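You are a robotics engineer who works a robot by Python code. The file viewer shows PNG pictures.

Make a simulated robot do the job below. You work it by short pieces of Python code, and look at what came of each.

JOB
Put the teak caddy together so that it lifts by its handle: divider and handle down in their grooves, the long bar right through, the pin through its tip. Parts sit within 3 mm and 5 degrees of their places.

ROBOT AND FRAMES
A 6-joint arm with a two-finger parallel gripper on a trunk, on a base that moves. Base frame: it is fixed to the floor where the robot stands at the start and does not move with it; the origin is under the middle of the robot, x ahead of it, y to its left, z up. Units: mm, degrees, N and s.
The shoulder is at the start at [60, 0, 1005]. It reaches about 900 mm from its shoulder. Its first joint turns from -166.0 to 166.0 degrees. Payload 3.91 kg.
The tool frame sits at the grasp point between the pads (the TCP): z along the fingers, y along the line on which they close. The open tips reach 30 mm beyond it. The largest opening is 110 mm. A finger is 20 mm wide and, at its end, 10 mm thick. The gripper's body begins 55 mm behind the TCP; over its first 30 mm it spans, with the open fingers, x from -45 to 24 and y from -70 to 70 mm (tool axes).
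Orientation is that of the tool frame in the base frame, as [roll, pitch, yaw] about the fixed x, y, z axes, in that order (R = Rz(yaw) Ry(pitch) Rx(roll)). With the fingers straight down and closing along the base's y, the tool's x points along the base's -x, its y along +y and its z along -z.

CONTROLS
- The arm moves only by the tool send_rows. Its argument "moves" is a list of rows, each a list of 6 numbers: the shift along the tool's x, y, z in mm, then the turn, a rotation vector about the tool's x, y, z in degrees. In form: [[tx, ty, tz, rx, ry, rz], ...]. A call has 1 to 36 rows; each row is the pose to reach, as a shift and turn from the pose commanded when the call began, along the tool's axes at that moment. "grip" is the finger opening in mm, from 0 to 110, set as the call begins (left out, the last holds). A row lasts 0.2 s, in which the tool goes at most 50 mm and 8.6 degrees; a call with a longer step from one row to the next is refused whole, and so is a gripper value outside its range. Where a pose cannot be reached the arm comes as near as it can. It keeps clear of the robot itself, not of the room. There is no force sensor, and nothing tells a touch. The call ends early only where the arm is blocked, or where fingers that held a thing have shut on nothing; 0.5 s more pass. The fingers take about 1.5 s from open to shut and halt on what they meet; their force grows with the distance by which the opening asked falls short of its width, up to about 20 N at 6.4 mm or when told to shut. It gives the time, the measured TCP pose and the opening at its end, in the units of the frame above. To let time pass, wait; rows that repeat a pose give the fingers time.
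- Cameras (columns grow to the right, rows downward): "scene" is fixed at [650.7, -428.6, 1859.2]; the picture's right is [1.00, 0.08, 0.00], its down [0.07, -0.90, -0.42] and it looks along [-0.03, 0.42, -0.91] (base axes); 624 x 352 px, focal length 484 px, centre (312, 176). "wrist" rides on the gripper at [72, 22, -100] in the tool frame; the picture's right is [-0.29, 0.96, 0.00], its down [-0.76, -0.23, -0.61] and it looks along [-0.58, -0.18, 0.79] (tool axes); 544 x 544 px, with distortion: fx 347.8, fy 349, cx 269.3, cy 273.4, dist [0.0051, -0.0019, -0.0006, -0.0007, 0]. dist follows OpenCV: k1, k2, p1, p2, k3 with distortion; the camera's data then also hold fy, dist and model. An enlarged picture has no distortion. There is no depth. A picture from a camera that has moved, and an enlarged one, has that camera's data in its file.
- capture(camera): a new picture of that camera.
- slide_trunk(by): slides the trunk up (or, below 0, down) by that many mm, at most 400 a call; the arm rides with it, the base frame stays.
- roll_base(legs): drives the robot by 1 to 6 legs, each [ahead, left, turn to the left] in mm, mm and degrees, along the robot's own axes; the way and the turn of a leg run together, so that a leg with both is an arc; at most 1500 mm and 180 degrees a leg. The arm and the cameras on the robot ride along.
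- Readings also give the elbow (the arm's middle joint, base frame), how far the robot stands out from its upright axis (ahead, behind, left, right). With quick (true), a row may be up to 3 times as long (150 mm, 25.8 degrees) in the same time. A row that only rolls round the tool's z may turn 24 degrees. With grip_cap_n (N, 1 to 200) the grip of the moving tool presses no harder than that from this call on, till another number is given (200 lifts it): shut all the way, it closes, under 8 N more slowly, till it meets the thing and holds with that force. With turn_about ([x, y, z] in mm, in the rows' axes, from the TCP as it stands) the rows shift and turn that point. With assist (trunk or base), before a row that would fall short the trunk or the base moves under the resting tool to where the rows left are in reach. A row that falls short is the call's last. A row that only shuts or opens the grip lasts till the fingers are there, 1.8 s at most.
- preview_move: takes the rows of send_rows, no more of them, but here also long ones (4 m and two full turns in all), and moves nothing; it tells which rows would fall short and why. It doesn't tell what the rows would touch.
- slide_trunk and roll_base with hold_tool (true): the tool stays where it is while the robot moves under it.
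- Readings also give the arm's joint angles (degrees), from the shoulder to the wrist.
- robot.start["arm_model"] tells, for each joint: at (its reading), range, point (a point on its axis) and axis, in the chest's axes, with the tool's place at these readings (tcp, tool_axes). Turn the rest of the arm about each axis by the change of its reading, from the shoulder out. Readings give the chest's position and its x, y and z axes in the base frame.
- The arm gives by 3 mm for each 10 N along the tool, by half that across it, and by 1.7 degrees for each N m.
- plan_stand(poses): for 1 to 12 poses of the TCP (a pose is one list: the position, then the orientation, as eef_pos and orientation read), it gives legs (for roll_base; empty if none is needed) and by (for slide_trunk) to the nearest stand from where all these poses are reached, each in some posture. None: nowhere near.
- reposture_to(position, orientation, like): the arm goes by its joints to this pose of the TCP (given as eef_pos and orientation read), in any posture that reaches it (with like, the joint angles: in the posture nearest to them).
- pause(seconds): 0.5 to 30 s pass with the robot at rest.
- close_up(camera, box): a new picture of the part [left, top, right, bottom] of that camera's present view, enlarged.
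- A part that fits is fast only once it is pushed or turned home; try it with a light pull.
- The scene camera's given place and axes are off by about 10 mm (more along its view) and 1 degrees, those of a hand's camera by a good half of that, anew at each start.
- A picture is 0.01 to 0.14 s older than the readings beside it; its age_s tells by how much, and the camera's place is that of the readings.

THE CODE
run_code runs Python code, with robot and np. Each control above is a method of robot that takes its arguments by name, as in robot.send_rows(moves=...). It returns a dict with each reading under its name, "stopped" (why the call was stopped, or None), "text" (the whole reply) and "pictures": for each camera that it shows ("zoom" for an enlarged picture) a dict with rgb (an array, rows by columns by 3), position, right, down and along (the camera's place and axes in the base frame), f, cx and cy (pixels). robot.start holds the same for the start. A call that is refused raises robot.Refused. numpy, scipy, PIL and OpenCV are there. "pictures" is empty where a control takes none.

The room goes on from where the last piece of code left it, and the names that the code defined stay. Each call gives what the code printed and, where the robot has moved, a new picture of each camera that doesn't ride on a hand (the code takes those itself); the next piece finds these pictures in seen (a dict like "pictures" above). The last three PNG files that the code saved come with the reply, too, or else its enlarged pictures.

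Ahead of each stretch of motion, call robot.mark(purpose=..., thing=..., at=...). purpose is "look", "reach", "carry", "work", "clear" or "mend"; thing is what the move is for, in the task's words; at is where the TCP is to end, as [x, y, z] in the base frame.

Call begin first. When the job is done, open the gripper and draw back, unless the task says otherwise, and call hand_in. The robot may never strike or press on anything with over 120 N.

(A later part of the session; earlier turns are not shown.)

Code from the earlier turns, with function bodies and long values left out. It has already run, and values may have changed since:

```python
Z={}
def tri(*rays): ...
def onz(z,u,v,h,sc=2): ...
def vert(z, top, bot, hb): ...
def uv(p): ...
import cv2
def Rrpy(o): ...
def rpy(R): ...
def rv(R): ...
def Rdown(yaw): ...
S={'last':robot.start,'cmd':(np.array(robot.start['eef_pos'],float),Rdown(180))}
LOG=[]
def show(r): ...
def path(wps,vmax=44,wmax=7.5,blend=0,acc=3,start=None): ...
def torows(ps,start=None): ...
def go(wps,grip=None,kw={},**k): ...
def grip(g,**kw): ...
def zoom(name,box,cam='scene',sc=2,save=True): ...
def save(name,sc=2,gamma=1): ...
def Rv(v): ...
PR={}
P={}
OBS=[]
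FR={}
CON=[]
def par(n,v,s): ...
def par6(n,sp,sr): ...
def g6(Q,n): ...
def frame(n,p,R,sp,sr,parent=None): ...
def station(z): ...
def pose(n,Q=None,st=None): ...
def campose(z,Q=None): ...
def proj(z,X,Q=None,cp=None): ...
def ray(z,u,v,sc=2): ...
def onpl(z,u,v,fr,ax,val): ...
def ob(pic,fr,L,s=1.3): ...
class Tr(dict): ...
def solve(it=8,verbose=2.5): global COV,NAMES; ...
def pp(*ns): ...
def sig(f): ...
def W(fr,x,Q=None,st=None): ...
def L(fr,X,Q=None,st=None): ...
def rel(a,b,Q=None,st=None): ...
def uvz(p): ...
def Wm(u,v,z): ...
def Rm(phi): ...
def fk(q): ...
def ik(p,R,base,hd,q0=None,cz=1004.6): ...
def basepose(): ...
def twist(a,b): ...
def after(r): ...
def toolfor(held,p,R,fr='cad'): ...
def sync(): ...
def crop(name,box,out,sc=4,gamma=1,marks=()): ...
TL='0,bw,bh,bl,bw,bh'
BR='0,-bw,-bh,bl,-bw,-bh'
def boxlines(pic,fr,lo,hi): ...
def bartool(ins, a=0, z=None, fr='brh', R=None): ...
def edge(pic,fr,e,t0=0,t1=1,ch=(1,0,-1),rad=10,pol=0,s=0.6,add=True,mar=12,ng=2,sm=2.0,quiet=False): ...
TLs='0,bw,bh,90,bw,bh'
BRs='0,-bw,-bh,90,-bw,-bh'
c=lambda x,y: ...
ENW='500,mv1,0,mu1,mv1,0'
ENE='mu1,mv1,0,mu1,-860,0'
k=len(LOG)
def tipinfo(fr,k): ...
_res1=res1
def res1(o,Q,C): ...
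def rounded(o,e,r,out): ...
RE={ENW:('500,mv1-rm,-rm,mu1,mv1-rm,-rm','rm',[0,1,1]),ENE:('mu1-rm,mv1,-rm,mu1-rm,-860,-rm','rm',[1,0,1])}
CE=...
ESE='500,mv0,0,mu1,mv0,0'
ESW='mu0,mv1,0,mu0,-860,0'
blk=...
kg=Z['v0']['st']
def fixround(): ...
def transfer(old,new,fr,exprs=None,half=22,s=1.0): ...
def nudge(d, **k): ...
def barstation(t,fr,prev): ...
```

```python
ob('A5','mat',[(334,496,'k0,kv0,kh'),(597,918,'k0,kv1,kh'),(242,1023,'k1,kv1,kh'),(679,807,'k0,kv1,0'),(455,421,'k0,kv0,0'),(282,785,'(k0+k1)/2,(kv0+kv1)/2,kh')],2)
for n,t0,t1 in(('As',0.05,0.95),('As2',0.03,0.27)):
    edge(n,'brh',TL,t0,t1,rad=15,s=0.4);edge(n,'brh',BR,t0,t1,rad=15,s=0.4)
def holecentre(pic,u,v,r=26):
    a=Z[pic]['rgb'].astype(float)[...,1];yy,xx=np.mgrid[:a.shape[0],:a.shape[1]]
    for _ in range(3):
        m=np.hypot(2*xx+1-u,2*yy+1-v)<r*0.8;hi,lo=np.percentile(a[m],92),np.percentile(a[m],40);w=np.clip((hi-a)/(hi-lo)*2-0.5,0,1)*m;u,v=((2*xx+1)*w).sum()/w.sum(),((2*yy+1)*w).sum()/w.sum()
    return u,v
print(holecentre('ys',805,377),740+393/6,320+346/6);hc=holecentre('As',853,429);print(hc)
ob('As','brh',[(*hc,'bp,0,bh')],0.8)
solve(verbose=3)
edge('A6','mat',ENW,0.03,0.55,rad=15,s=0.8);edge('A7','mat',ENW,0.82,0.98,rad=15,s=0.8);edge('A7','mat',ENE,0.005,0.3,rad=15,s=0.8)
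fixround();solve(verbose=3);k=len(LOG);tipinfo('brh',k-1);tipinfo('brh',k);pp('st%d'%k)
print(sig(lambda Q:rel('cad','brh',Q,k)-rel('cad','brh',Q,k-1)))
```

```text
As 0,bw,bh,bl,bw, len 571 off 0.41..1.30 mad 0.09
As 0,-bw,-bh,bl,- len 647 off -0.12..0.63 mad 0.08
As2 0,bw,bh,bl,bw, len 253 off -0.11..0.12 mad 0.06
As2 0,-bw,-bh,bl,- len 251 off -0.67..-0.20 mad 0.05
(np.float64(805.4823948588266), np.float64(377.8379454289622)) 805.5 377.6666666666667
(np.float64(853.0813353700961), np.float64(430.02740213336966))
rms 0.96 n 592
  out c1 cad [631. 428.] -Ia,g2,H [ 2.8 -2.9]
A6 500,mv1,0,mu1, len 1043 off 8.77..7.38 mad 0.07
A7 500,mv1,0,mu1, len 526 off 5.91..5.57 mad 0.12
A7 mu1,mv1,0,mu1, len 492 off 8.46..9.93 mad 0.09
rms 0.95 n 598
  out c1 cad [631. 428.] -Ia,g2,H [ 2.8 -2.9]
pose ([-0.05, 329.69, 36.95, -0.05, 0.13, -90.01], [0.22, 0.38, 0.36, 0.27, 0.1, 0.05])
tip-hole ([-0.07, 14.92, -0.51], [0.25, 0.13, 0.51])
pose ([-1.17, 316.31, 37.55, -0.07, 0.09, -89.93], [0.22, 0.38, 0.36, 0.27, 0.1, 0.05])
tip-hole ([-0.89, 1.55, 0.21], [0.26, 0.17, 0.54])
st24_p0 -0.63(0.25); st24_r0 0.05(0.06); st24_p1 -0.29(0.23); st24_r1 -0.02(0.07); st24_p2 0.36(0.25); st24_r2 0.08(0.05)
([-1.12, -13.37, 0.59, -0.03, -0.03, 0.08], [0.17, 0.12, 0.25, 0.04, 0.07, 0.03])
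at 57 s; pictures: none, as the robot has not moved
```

```python
robot.mark(purpose='work',thing='long bar',at=bartool(P['bl'])[0].round(1).tolist())
r=nudge([[0.4,-1.0,-0.3],[0.7,-5.0,-0.3]],vmax=1.5,acc=1.5)
for n,b in dict(B2=[170,0,261,91],B3=[195,80,286,171],B4=[215,150,306,241]).items():zoom(n,b,cam='wrist',save=False)
zoom('Bs',[385,125,489,184]);zoom('B5',[0,30,220,250],cam='wrist')
for n in('B2','B3','B4'):
    edge(n,'brh',TLs,0.08,1,rad=20,add=False);edge(n,'brh',BRs,0.08,1,rad=20,add=False)
hc=holecentre('Bs',872,446);print(hc,onpl('Bs',*hc,'cad',2,41.6)-[0,P['Lb']+P['bl']-P['bp'],0])
```

```text
{'stopped': None, 'clock': 57.9, 'eef_pos': [794.1, 245.0, 896.9], 'orientation': [179.9, -0.3, -48.6], 'opening': 22.7, 'joint angles': [33.3, 44.7, 0.0, 72.8, 0.3, 62.6, 56.1], 'robot x, y, heading': [1354.4, 358.9, -139.2], 'chest position': [1352.3, 354.5, 1003.8]}
5 rows; meas-cmd [-0.2  0.5  0.2] [-0.07, 0.08, 0.51]
B2 0,bw,bh,90,bw, len 985 off -0.07..0.25 mad 0.08
B2 0,-bw,-bh,90,- len 1114 off -1.45..-2.17 mad 0.07
B3 0,bw,bh,90,bw, len 1137 off 0.61..0.41 mad 0.07
B3 0,-bw,-bh,90,- len 1113 off -0.45..-1.04 mad 0.08
B4 0,bw,bh,90,bw, len 596 off 0.70..0.20 mad 0.10
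B4 0,-bw,-bh,90,- len 359 off -0.81..-0.96 mad 0.05
(np.float64(874.5814105236446), np.float64(442.8809519493936)) [ 0.6 -2.7 41.6]
at 58 s; pictures: scene, Bs.png, B5.png
```

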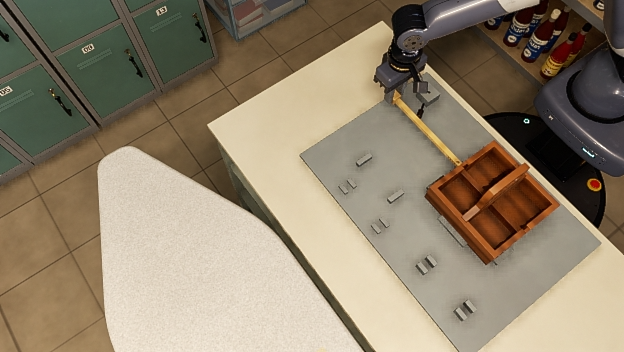

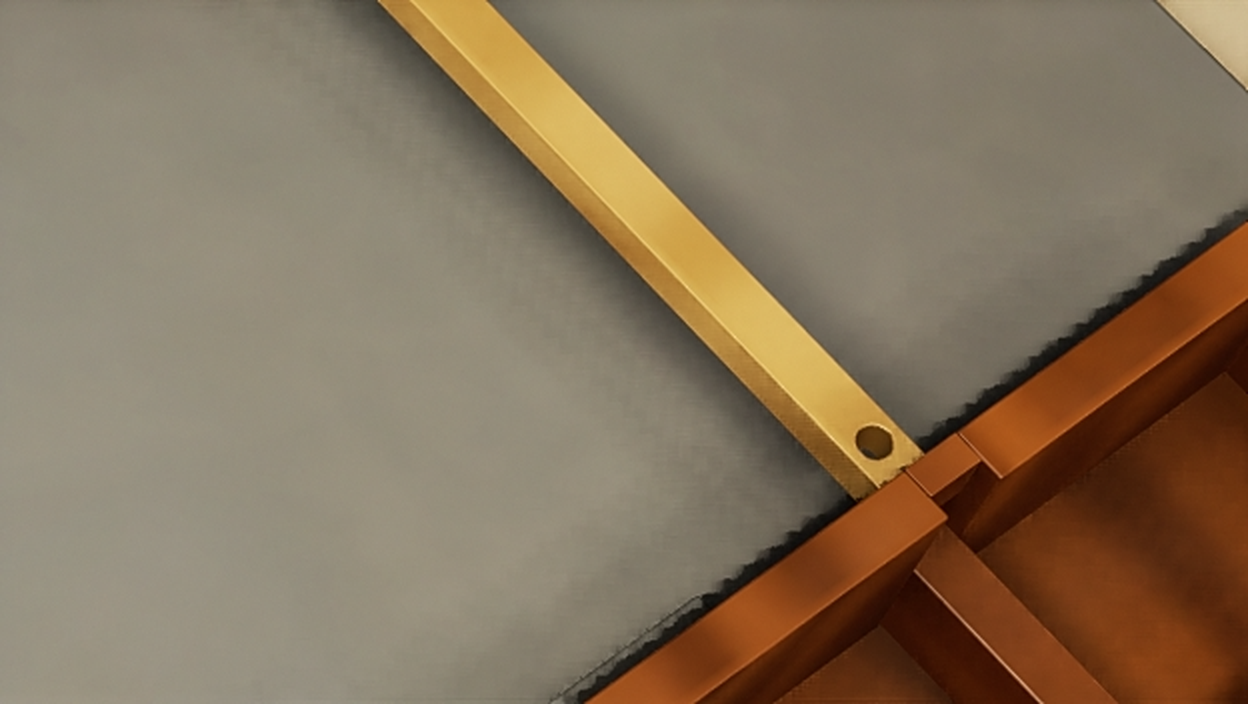

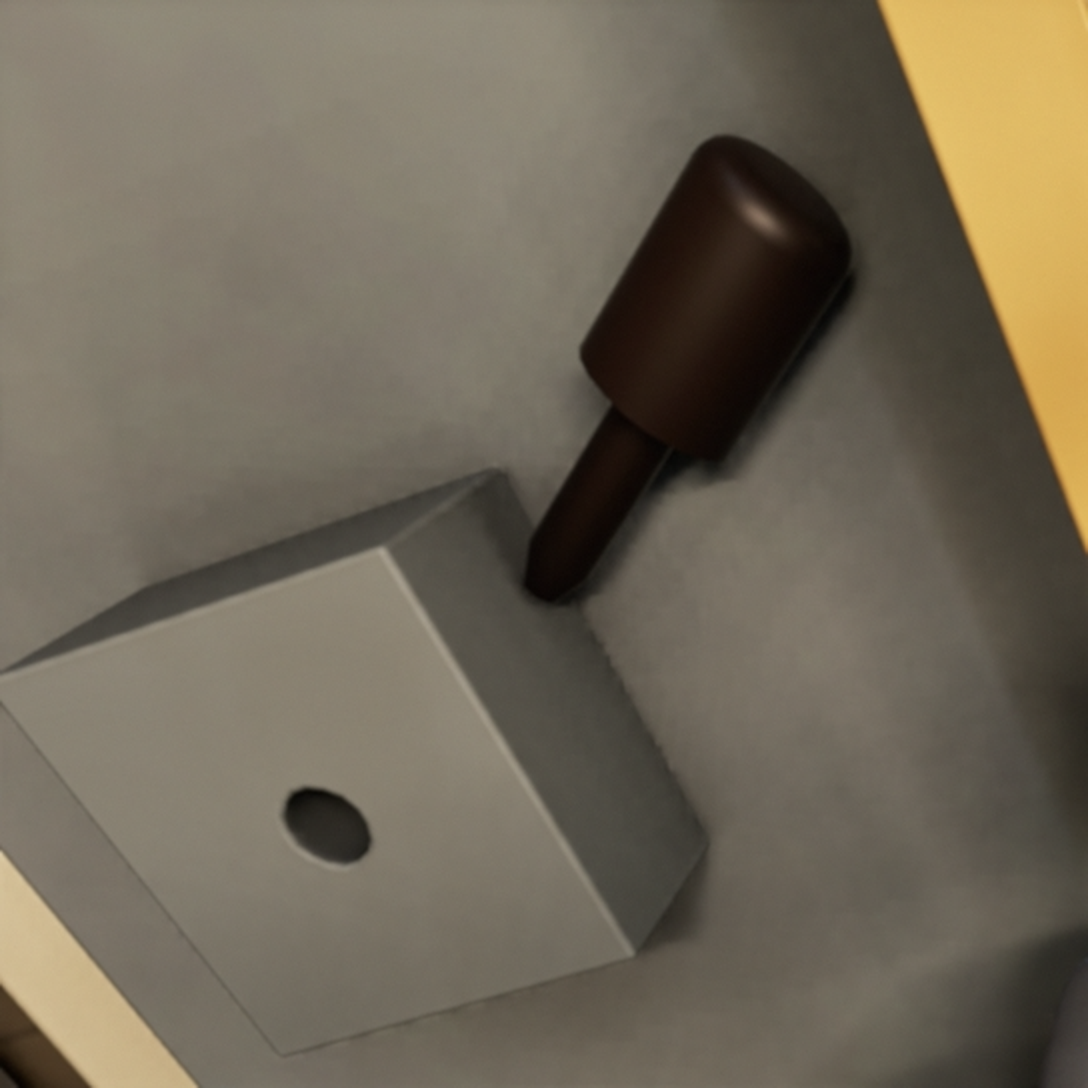

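```python
r=nudge([[-0.4,-8,0],[-0.4,-82,0]],vmax=14,acc=2.5)
for n,b in dict(C2=[170,0,261,91],C3=[195,80,286,171],C4=[215,150,306,241]).items():zoom(n,b,cam='wrist',save=False)
zoom('Cs',[415,145,519,204]);zoom('Cs2',[365,100,469,159],save=False);zoom('C5',[60,190,260,390],cam='wrist');zoom('C0',[0,0,544,544],cam='wrist')
for n in('C2','C3','C4'):
    edge(n,'brh',TLs,0.08,1,rad=20,add=False);edge(n,'brh',BRs,0.08,1,rad=20,add=False)
```

```text
{'stopped': None, 'clock': 60.2, 'eef_pos': [848.1, 182.7, 898.1], 'orientation': [180.0, -0.2, -48.8], 'opening': 22.7, 'joint angles': [25.1, 39.5, 0.0, 82.2, 0.3, 58.4, 64.4], 'robot x, y, heading': [1354.4, 358.9, -139.2], 'chest position': [1352.3, 354.3, 1003.8]}
9 rows; meas-cmd [0.4 0.4 1.4] [0.08, 0.07, 0.31]
C2 0,bw,bh,90,bw, len 985 off -0.57..-0.74 mad 0.08
C2 0,-bw,-bh,90,- len 1114 off -2.09..-3.16 mad 0.06
C3 0,bw,bh,90,bw, len 1137 off 0.47..-0.11 mad 0.10
C3 0,-bw,-bh,90,- len 1113 off -0.64..-1.78 mad 0.10
C4 0,bw,bh,90,bw, len 596 off 0.48..0.02 mad 0.07
C4 0,-bw,-bh,90,- len 359 off -0.98..-1.21 mad 0.07
at 60 s; pictures: scene, Cs.png, C5.png, C0.png
```

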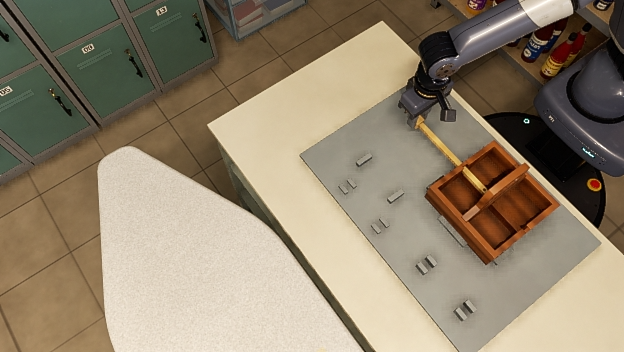

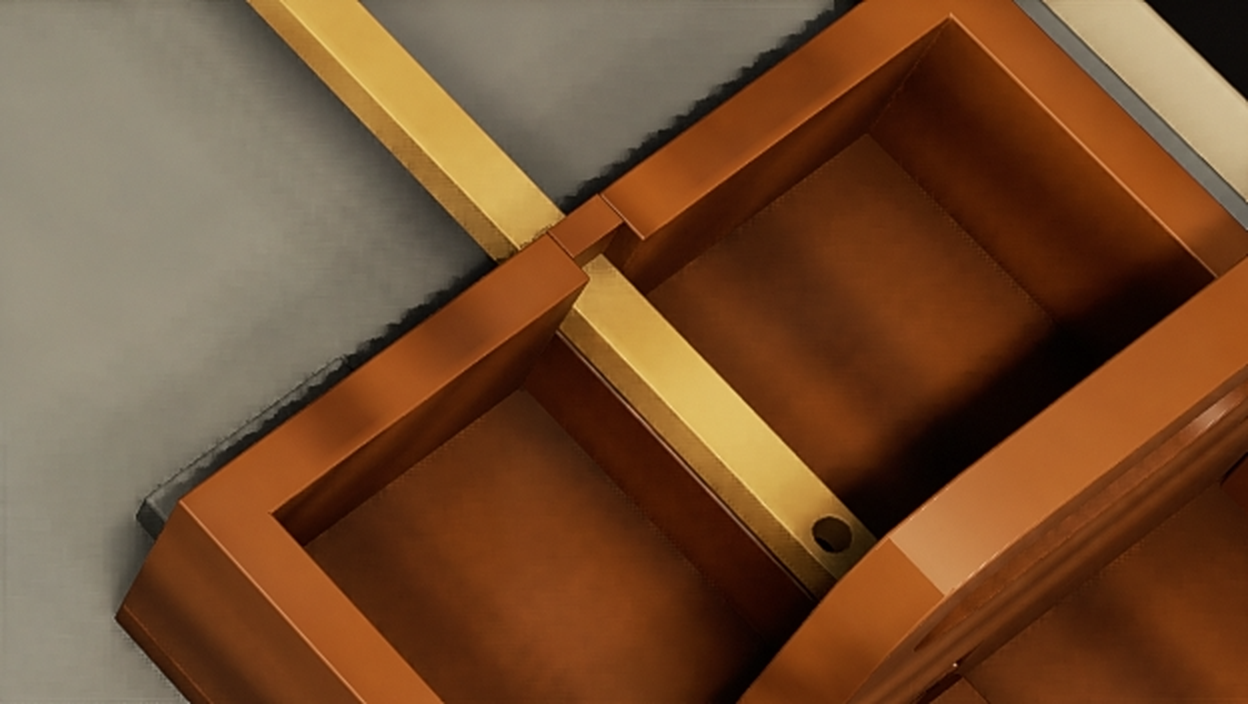

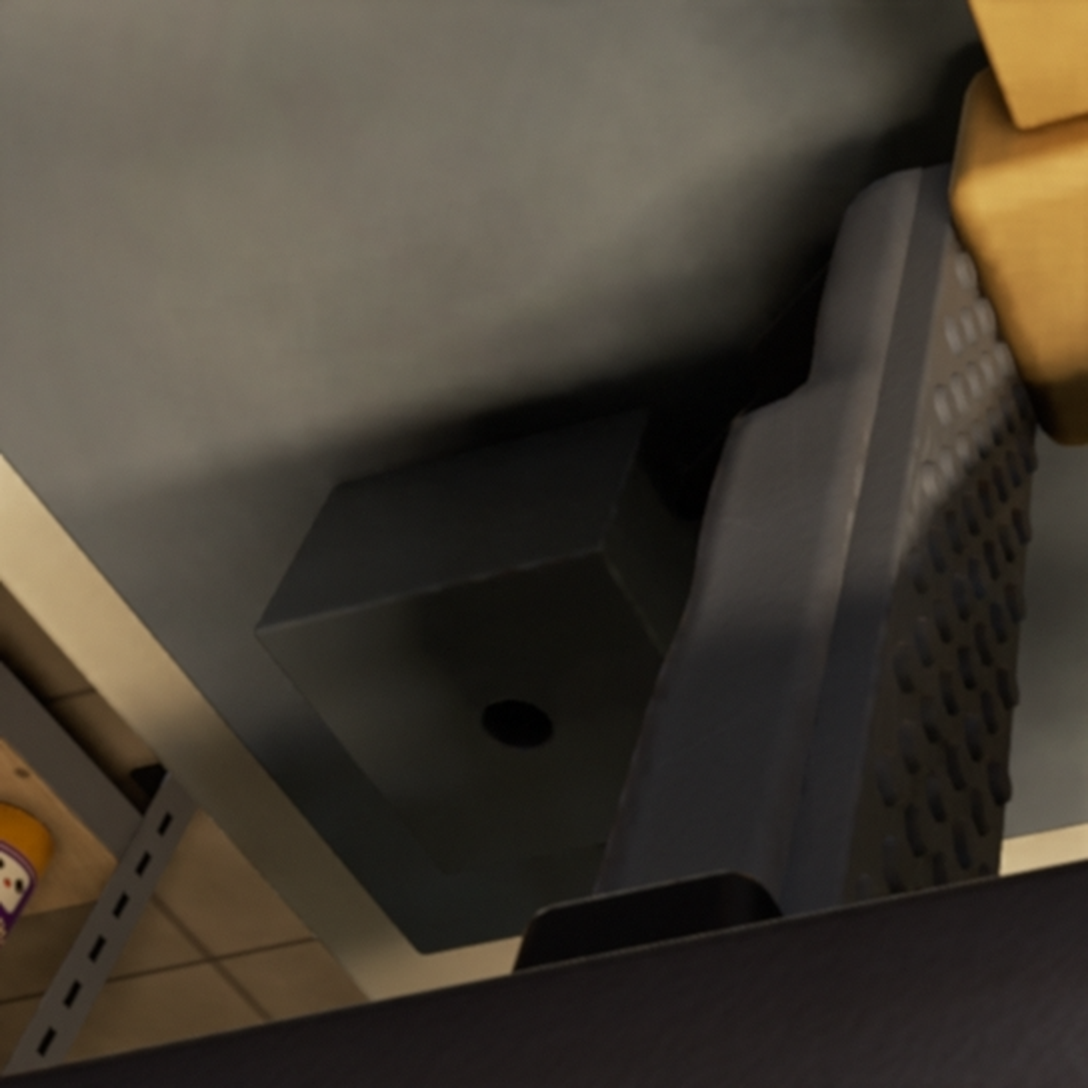

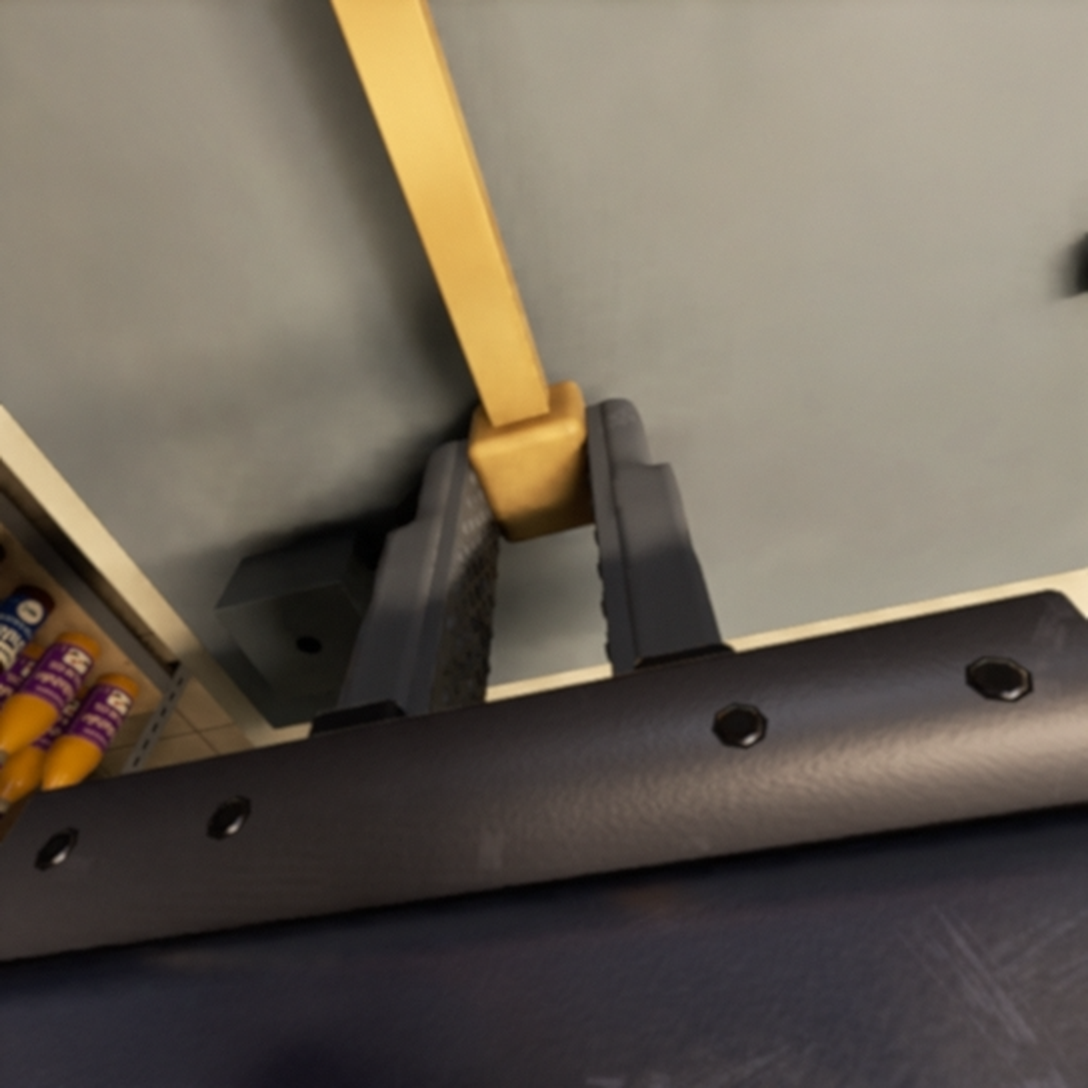

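```python
def newheld(fr,prev,sp=0.08,sr=(0.15,0.4,0.08)):
    frame(fr,FR[prev][0],FR[prev][1],20,20,'tool')
    for i in range(3):
        P[fr+'_p%d'%i]=P[prev+'_p%d'%i];P[fr+'_r%d'%i]=P[prev+'_r%d'%i]
        CON.append(lambda Q,i=i:(Q[fr+'_p%d'%i]-Q[prev+'_p%d'%i])/sp);CON.append(lambda Q,i=i:(Q[fr+'_r%d'%i]-Q[prev+'_r%d'%i])/sr[i])
newheld('brC','brh')
for n in('C2','C3','C4'):
    edge(n,'brC',TLs,0.08,1,rad=10,s=0.7,quiet=True);edge(n,'brC',BRs,0.08,1,rad=10,s=0.7,quiet=True)
ob('C5','mat',[(254,631,'k1,kv0,kh'),(600,547,'k0,kv0,kh'),(517,724,'(k0+k1)/2,(kv0+kv1)/2,kh'),(337,485,'k1,kv0,0')],2)
for n,t0,t1,ch in(('Cs',0.05,0.56,(1,0,-1)),('Cs2',0.04,0.5,(1,0,-1))):
    edge(n,'brC',TL,t0,t1,rad=10,s=0.4,ch=ch);edge(n,'brC',BR,t0,t1,rad=10,s=0.4,ch=ch)
edge('Cs','brC',TL,0.68,0.92,rad=10,s=0.4,ch=(0,1,0))
ob('Cs','brC',[(*holecentre('Cs',832,535),'bp,0,bh')],0.8)
fixround();solve(verbose=3)
edge('C5','mat',ENE,0.01,0.4,rad=12,s=1);edge('C0','mat',ENW,0.0,0.42,rad=4,s=0.6);edge('C0','mat',ENE,0.1,0.4,rad=5,s=0.6)
fixround();solve(verbose=3);k=len(LOG);tipinfo('brC',k);pp('brC');pp('brh')
print('divider edge',onpl('Cs',560,332,'cad',2,31.1),onpl('Cs',780,565,'cad',2,31.1))
```

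```text
Cs 0,bw,bh,bl,bw, len 239 off 6.47..5.88 mad 0.05
Cs 0,-bw,-bh,bl,- len 315 off 5.80..5.37 mad 0.06
Cs2 0,bw,bh,bl,bw, len 519 off 6.70..6.13 mad 0.05
Cs2 0,-bw,-bh,bl,- len 468 off 6.18..5.53 mad 0.06
Cs 0,bw,bh,bl,bw, len 291 off 5.87..5.57 mad 0.04
rms 0.93 n 631
  out c1 cad [631. 428.] -Ia,g2,H [ 2.8 -2.9]
C5 mu1,mv1,0,mu1, len 602 off 5.05..6.86 mad 0.12
C0 500,mv1,0,mu1, len 171 off 3.91..3.75 mad 0.03
C0 mu1,mv1,0,mu1, len 277 off 2.69..3.75 mad 0.07
rms 0.93 n 637
  out c1 cad [631. 428.] -Ia,g2,H [ 2.8 -2.9]
pose ([-0.13, 229.14, 37.9, -0.08, 0.13, -90.0], [0.21, 0.37, 0.36, 0.28, 0.14, 0.07])
tip-hole ([-0.12, -85.67, 0.39], [0.38, 0.2, 0.73])
brC_p0 -0.01(0.36); brC_r0 0.00(0.27); brC_p1 -0.06(0.08); brC_r1 0.07(0.14); brC_p2 -0.15(0.49); brC_r2 -0.31(0.05)
brh_p0 -0.01(0.36); brh_r0 -0.06(0.25); brh_p1 -0.07(0.08); brh_r1 0.07(0.10); brh_p2 -0.12(0.48); brh_r2 -0.36(0.05)
divider edge [-5.4 85.  31.1] [-5.8 26.9 31.1]
at 60 s; pictures: none, as the robot has not moved
```

```python
def inhand(t,ref='C'):
    for n,b in {'2':[170,0,261,91],'3':[195,80,286,171],'4':[215,150,306,241]}.items():zoom(t+n,b,cam='wrist',save=False)
    edge(t+'2','brC',TLs,0.08,1,rad=30,add=False);edge(t+'4','brC',TLs,0.08,1,rad=30,add=False)
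    f=lambda n:cv2.GaussianBlur(np.clip(Z[n]['rgb'].astype(np.float32)@np.float32([1,0,-1]),25,60),(0,0),1.5)
    R_=cv2.matchTemplate(f(t+'4'),f(ref+'4')[180:480,60:500],cv2.TM_CCOEFF_NORMED);j,i=np.unravel_index(R_.argmax(),R_.shape);print('head shift px',i-60,j-180,round(float(R_.max()),2))
r=nudge([[0,-2.5,-0.7],[0,-7.5,-0.7]],vmax=2,acc=1.5)
inhand('D');zoom('Ds',[415,145,519,204]);zoom('D5',[60,190,260,390],cam='wrist');
```

```text
{'stopped': None, 'clock': 61.7, 'eef_pos': [852.8, 178.0, 896.9], 'orientation': [180.0, -0.2, -48.8], 'opening': 22.7, 'joint angles': [24.3, 39.1, 0.0, 82.9, 0.3, 58.0, 65.2], 'robot x, y, heading': [1354.4, 358.9, -139.2], 'chest position': [1352.4, 354.3, 1003.8]}
6 rows; meas-cmd [0.2 1.4 0.9] [0.08, 0.07, 0.31]
D2 0,bw,bh,90,bw, len 979 off 0.56..1.15 mad 0.07
D4 0,bw,bh,90,bw, len 595 off 0.58..0.57 mad 0.08
head shift px 0 0 1.0
at 62 s; pictures: scene, Ds.png, D5.png
```

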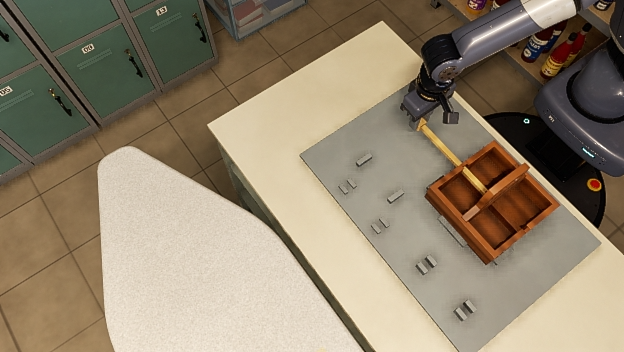

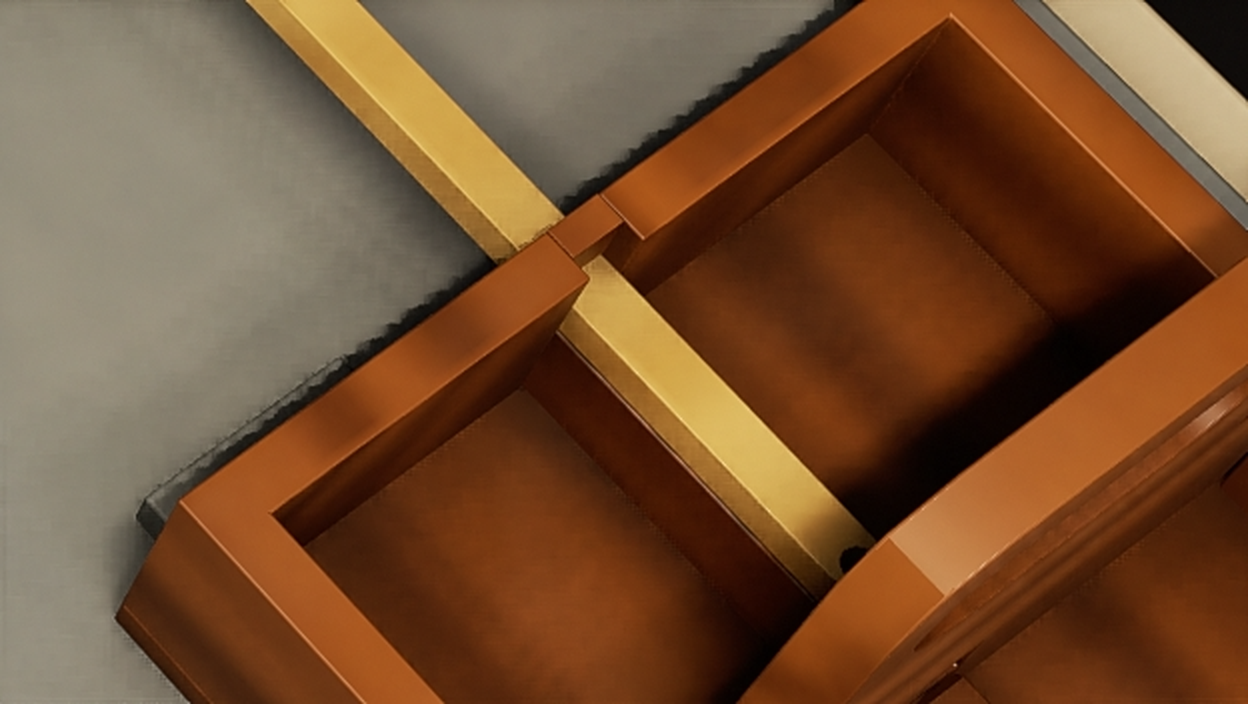

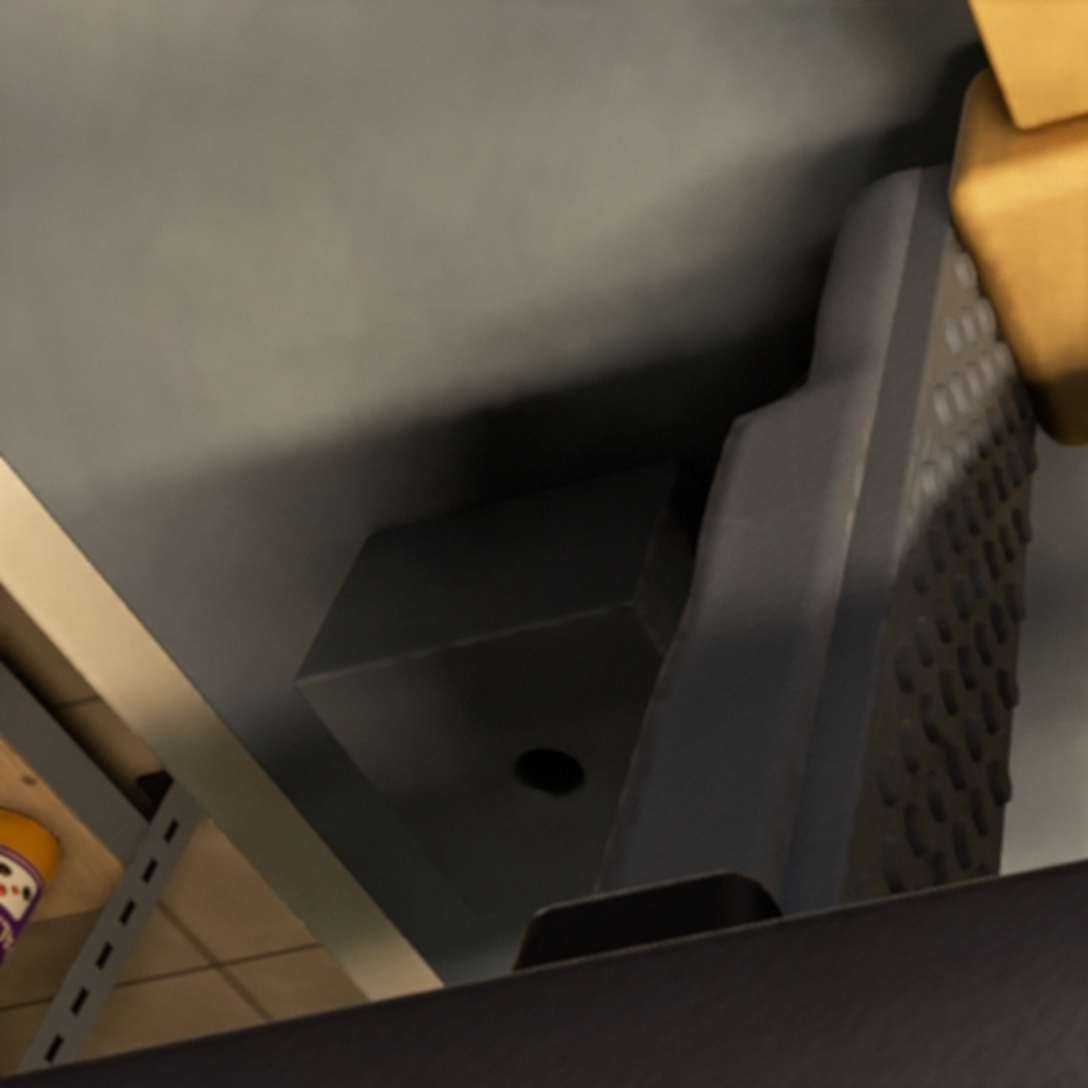

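```python
r=nudge([[0,-90,-0.4]],vmax=14,acc=2.5)
inhand('E');zoom('Es',[465,180,569,239]);zoom('E0',[0,0,544,544],cam='wrist');zoom('E1',[170,50,350,230],cam='wrist');save('E1',gamma=0.6)
```

```text
{'stopped': None, 'clock': 64.0, 'eef_pos': [911.8, 109.9, 894.4], 'orientation': [179.9, -0.4, -48.8], 'opening': 22.7, 'joint angles': [13.7, 35.6, 0.0, 89.3, 0.5, 55.2, 75.7], 'robot x, y, heading': [1354.4, 358.9, -139.2], 'chest position': [1352.4, 354.2, 1003.8]}
9 rows; meas-cmd [ 0.3  1.3 -1.2] [-0.14, 0.01, 0.31]
E2 0,bw,bh,90,bw, len 979 off -0.48..-0.09 mad 0.10
E4 0,bw,bh,90,bw, len 595 off 0.54..0.64 mad 0.11
head shift px 1 2 0.99
at 64 s; pictures: scene, Es.png, E0.png, E1.png
```

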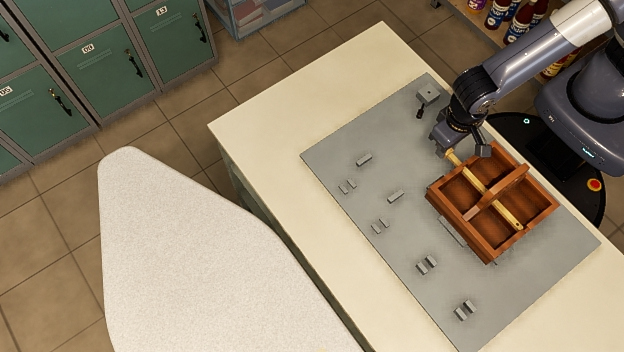

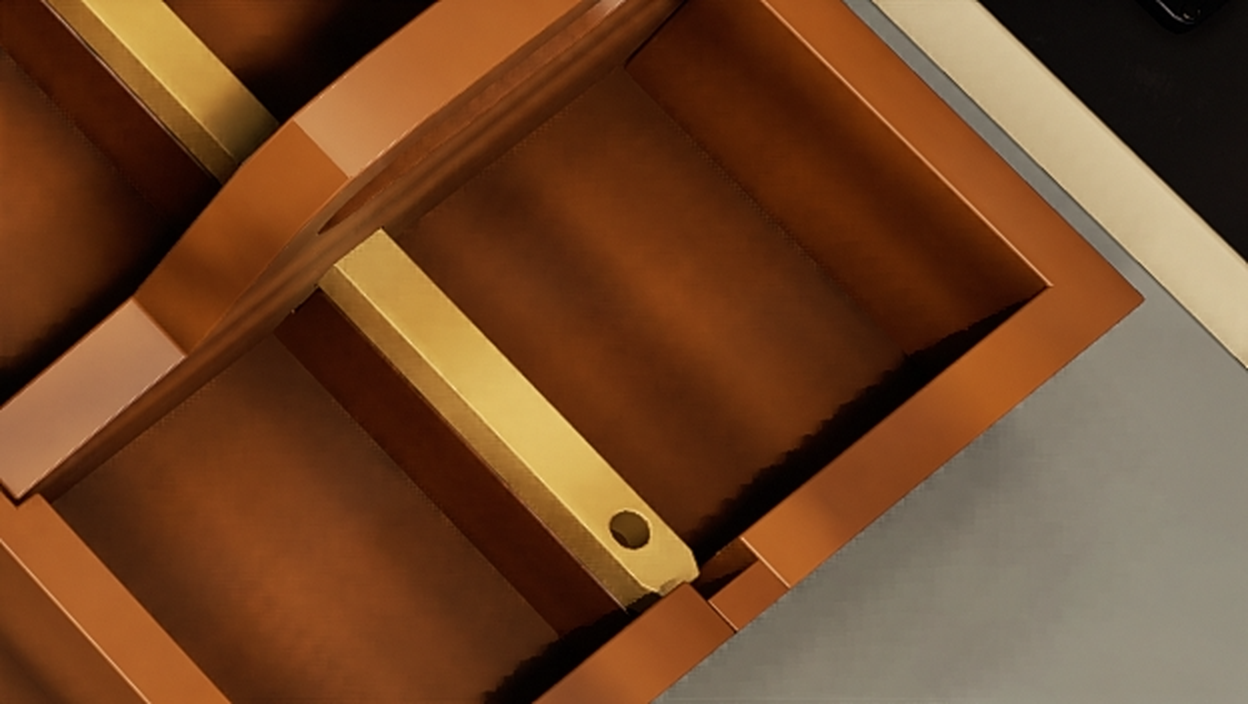

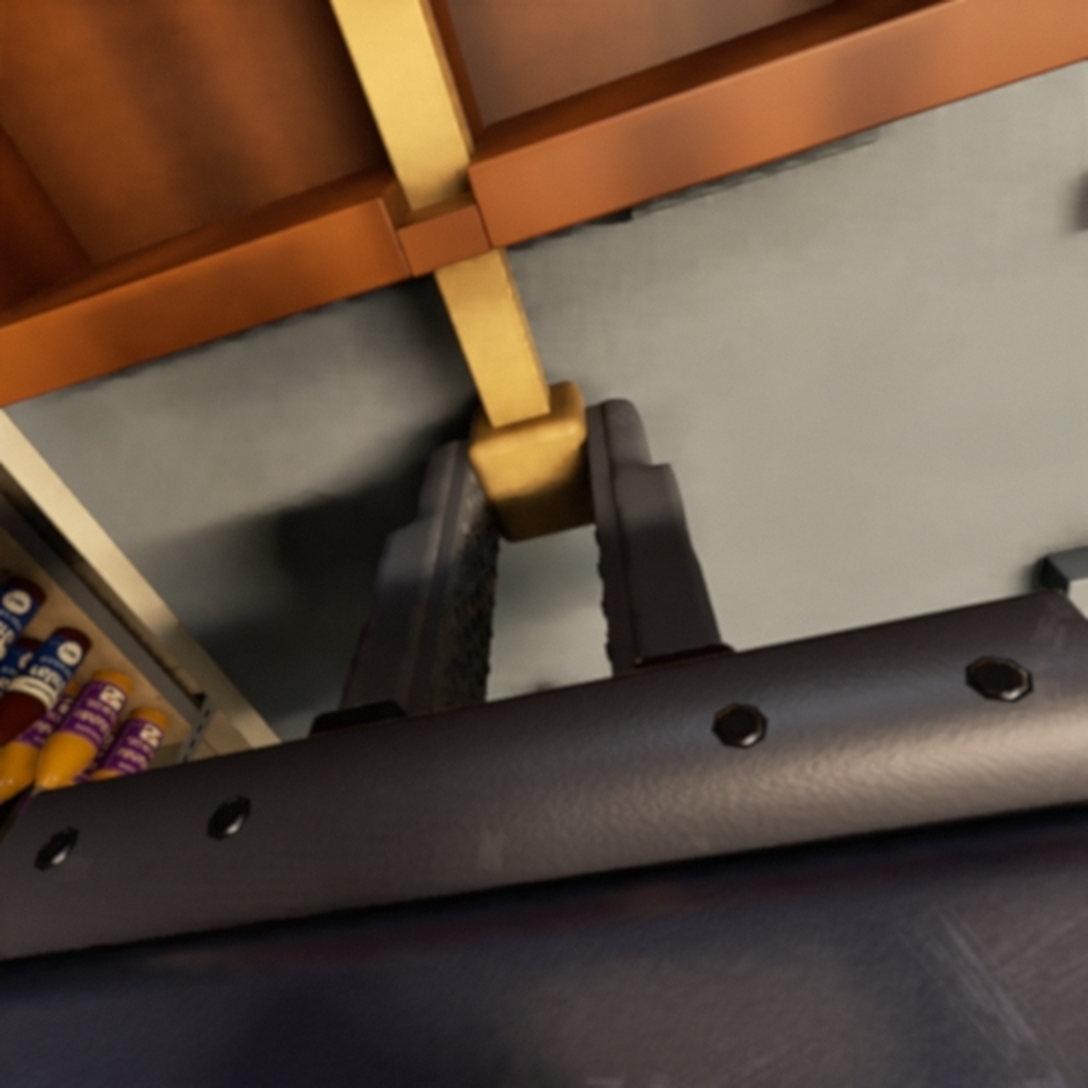

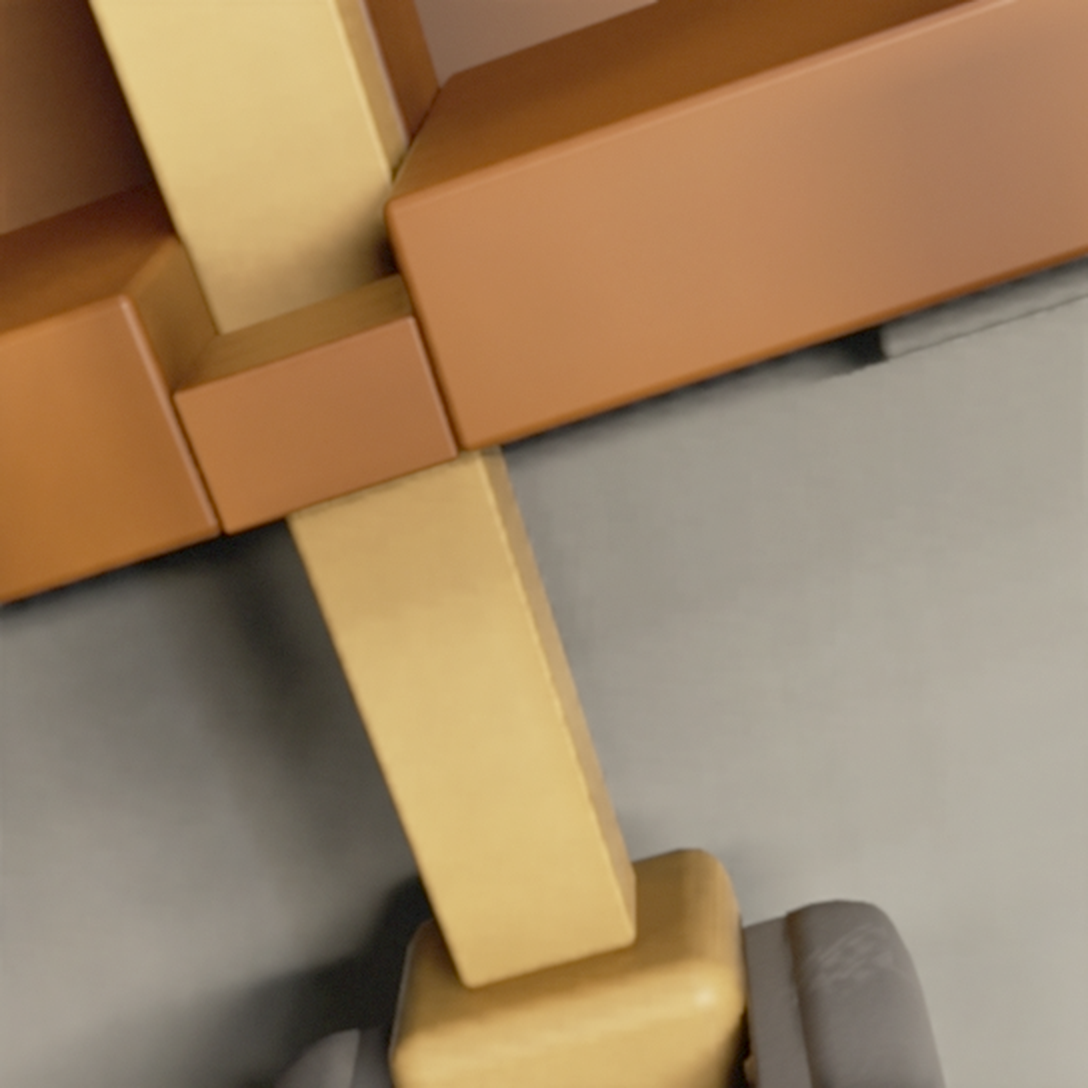

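```python
newheld('brE','brC')
ob('E1','cad',[(126,293,'g1,Ib,H'),(384,202,'-g1,Ib,H'),(221,537,'g1,Lb,H'),(461,456,'-g1,Lb,H'),(172,392,'g1,Gb,H'),(414,312,'-g1,Gb,H'),(310,305,'g1,Gb,h1,-g1,Gb,h1'),(640,8,'g1,Ib,F,-g1,Ib,F')],2.5)
ob('E0','cad',[(92,264,'Ia,Ib,F')],1.5);ob('E0','mat',[(1073,587,'r1,qv0,rh')],2)
ob('E1','brE',[(467,991,'b_x,bw,bh'),(631,945,'b_x,-bw,bh')],2.5)
edge('E2','brE',TLs,0.6,1,rad=10,s=0.9,ch=(0,1,0));edge('E4','brE',TLs,0.08,.2,rad=10,s=0.7);edge('E4','brE',BRs,0.08,.2,rad=10,s=0.7)
edge('Es','brE',TL,0.68,0.94,rad=10,s=0.4,ch=(0,1,0));edge('Es','brE',TL,0.2,0.5,rad=10,s=0.5,ch=(0,1,0))
ob('Es','brE',[(*holecentre('Es',630,530),'bp,0,bh')],0.8)
fixround();solve(verbose=3);edge('E0','cad',CE['NW'][0],0.02,0.98,rad=5,s=0.6);edge('E0','mat',ENE,0.2,0.6,rad=5,s=0.6)
fixround();solve(verbose=3);k=len(LOG);tipinfo('brE',k);pp('h0','h1','bh','bl','b_x','bp')
```

```text
E2 0,bw,bh,90,bw, len 644 off 0.54..0.78 mad 0.08
E4 0,bw,bh,90,bw, len 328 off 0.49..0.68 mad 0.12
E4 0,-bw,-bh,90,- len 319 off -0.76..-0.61 mad 0.06
Es 0,bw,bh,bl,bw, len 335 off 0.98..1.43 mad 0.07
Es 0,bw,bh,bl,bw, len 130 off 0.43..0.54 mad 0.06
rms 8.42 n 666
  out c1 cad [631. 428.] -Ia,g2,H [ 2.8 -2.9]
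  out E0 mat [1073.  587.] r1,qv0,rh [  89.3 -422.7]
E0 -La,Lb,H,La,Lb len 1116 off 2.35..-0.06 mad 0.47
E0 mu1,mv1,0,mu1, len 376 off 4.75..4.91 mad 0.04
rms 8.42 n 670
  out c1 cad [631. 428.] -Ia,g2,H [ 2.8 -2.9]
  out E0 mat [1073.  587.] r1,qv0,rh [  89.6 -424.1]
pose ([0.56, 132.12, 35.87, -0.03, -0.02, -90.05], [0.11, 0.35, 0.32, 0.28, 0.16, 0.08])
tip-hole ([0.38, -182.78, -1.11], [0.27, 0.16, 0.55])
h0 31.53(0.33); h1 42.60(0.29); bh 4.75(0.06); bl 218.01(0.34); b_x -0.11(0.35); bp 205.13(0.35)
at 64 s; pictures: none, as the robot has not moved
```

```python
OBS[:]=[o for o in OBS if not(o['pic']=='E0' and o['e']=='r1,qv0,rh')]
solve(verbose=3);tipinfo('brE',k)
tz=L('cad',W('brE',[P['bl'],0,0],None,k));dz=float(np.clip(36.9-tz[2],0,1.0));print(tz,dz)
r=nudge([[-0.3,-2.2,dz],[-0.3,-7.5,dz]],vmax=2,acc=1.5)
inhand('G');zoom('Gs',[465,180,569,239]);zoom('G1',[170,50,350,230],cam='wrist');save('G1',gamma=0.6)
```

```text
rms 0.93 n 669
  out c1 cad [631. 428.] -Ia,g2,H [ 2.8 -2.9]
pose ([0.64, 132.12, 35.71, 0.03, -0.13, -90.11], [0.11, 0.35, 0.32, 0.28, 0.16, 0.08])
tip-hole ([0.23, -182.77, -0.84], [0.27, 0.16, 0.55])
[  0.2 -85.9  36.2] 0.678840424655526
{'stopped': None, 'clock': 65.5, 'eef_pos': [916.1, 104.3, 896.8], 'orientation': [180.0, -0.3, -48.7], 'opening': 22.7, 'joint angles': [12.7, 35.3, 0.0, 89.5, 0.4, 55.2, 76.7], 'robot x, y, heading': [1354.4, 358.9, -139.2], 'chest position': [1352.6, 354.2, 1003.8]}
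6 rows; meas-cmd [-0.1  1.6  0.5] [-0.0, 0.0, 0.41]
G2 0,bw,bh,90,bw, len 980 off -1.05..-0.62 mad 0.08
G4 0,bw,bh,90,bw, len 599 off -0.02..0.45 mad 0.16
head shift px 1 3 0.98
at 65 s; pictures: scene, Gs.png, G1.png
```

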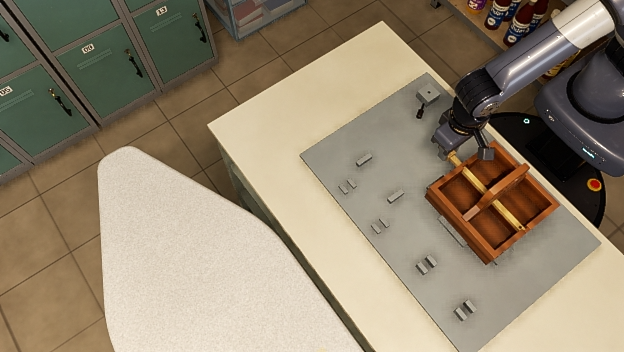

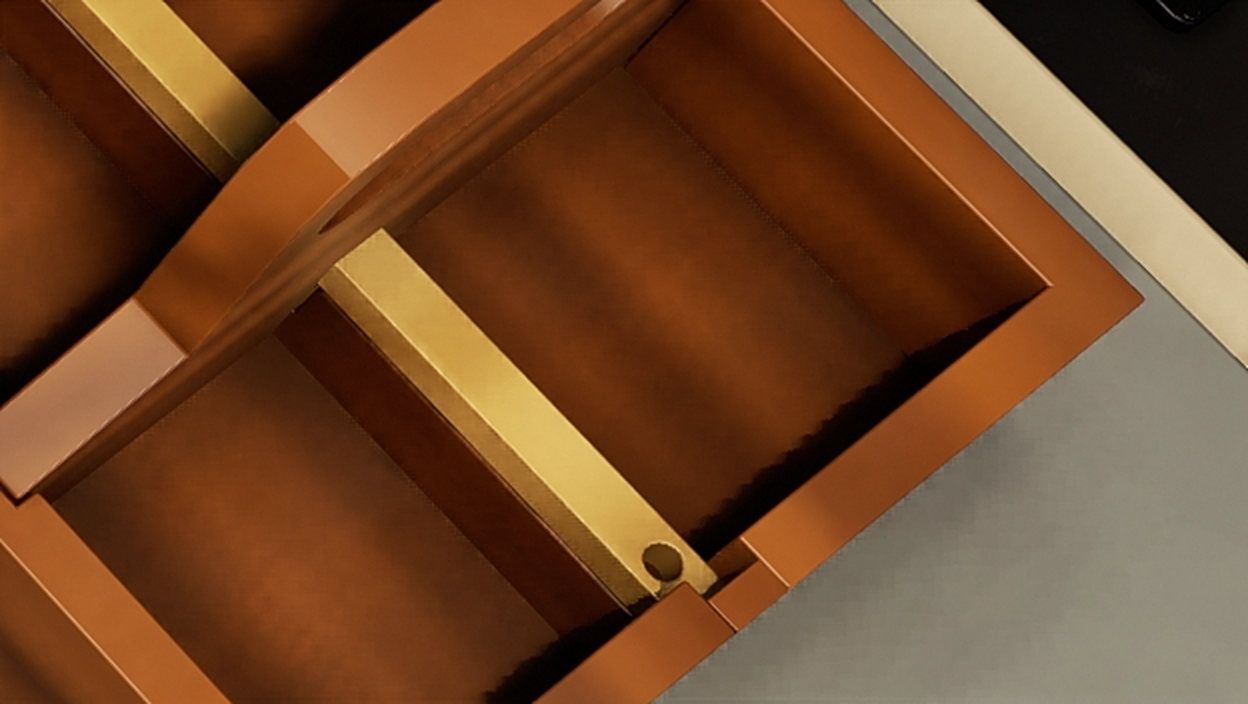

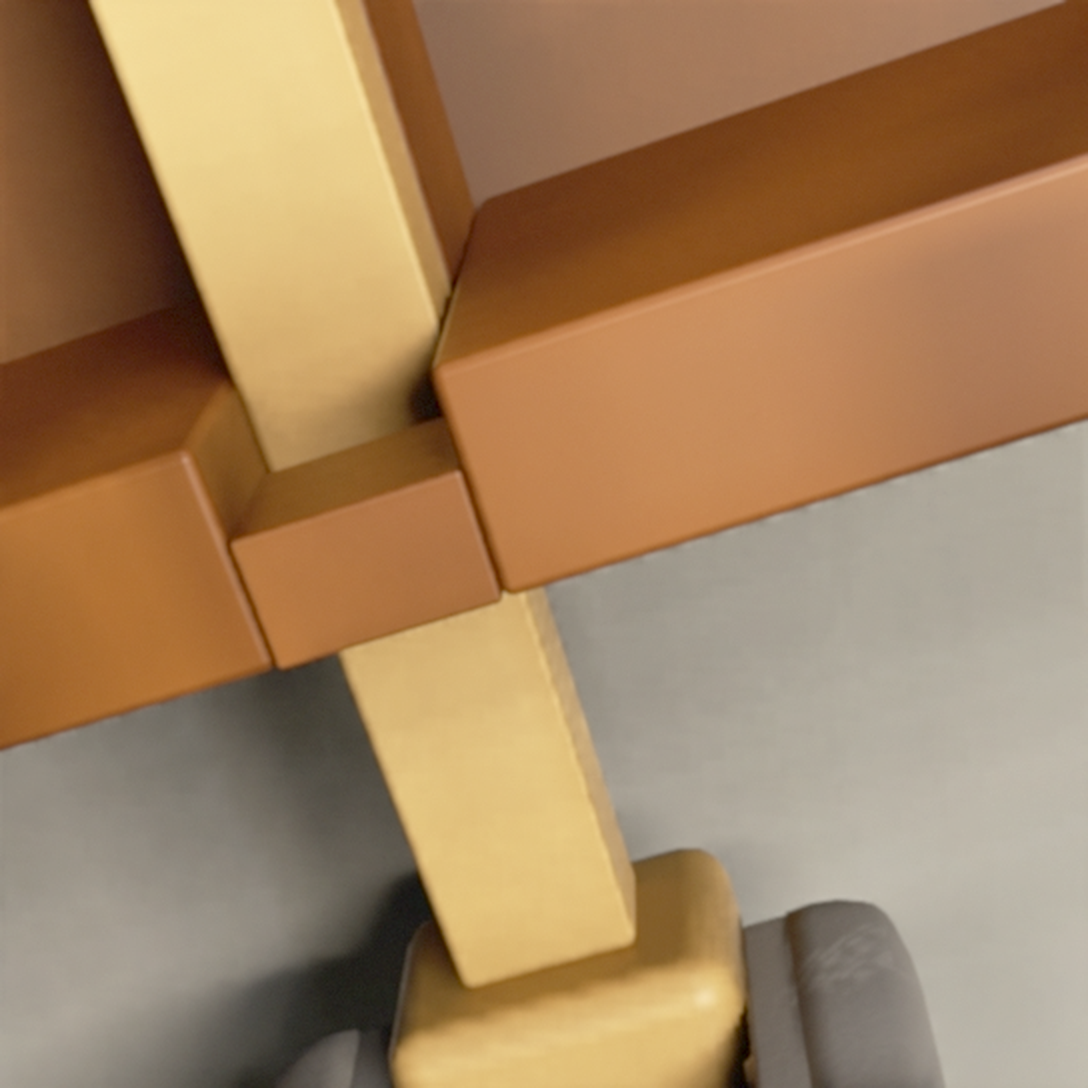

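```python
q=onpl('Gs',*holecentre('Gs',662,563),'cad',2,41.5);gap=q[1]+P['bp']-P['b_x']-P['Lb'];print(q,gap)
r=nudge([[0,-(gap+0.2),0]],vmax=7,acc=2.5)
inhand('H');zoom('Hs',[478,195,582,254]);zoom('H1',[170,140,390,360],cam='wrist');save('H1',gamma=0.6);zoom('Hs2',[400,120,560,210])
```

```text
[  0.1 -80.6  41.5] 27.72222695549742
{'stopped': None, 'clock': 67.1, 'eef_pos': [933.7, 82.5, 898.5], 'orientation': [180.0, -0.2, -48.7], 'opening': 22.7, 'joint angles': [9.2, 34.6, 0.0, 90.7, 0.3, 54.6, 80.3], 'robot x, y, heading': [1354.4, 358.9, -139.2], 'chest position': [1352.6, 354.1, 1003.8]}
7 rows; meas-cmd [-0.7  0.9  2.2] [0.08, 0.07, 0.41]
H2 0,bw,bh,90,bw, len 980 off -0.69..-1.42 mad 0.18
H4 0,bw,bh,90,bw, len 599 off -0.74..-1.68 mad 0.15
head shift px -60 -160 0.55
at 67 s; pictures: scene, Hs.png, H1.png, Hs2.png
```

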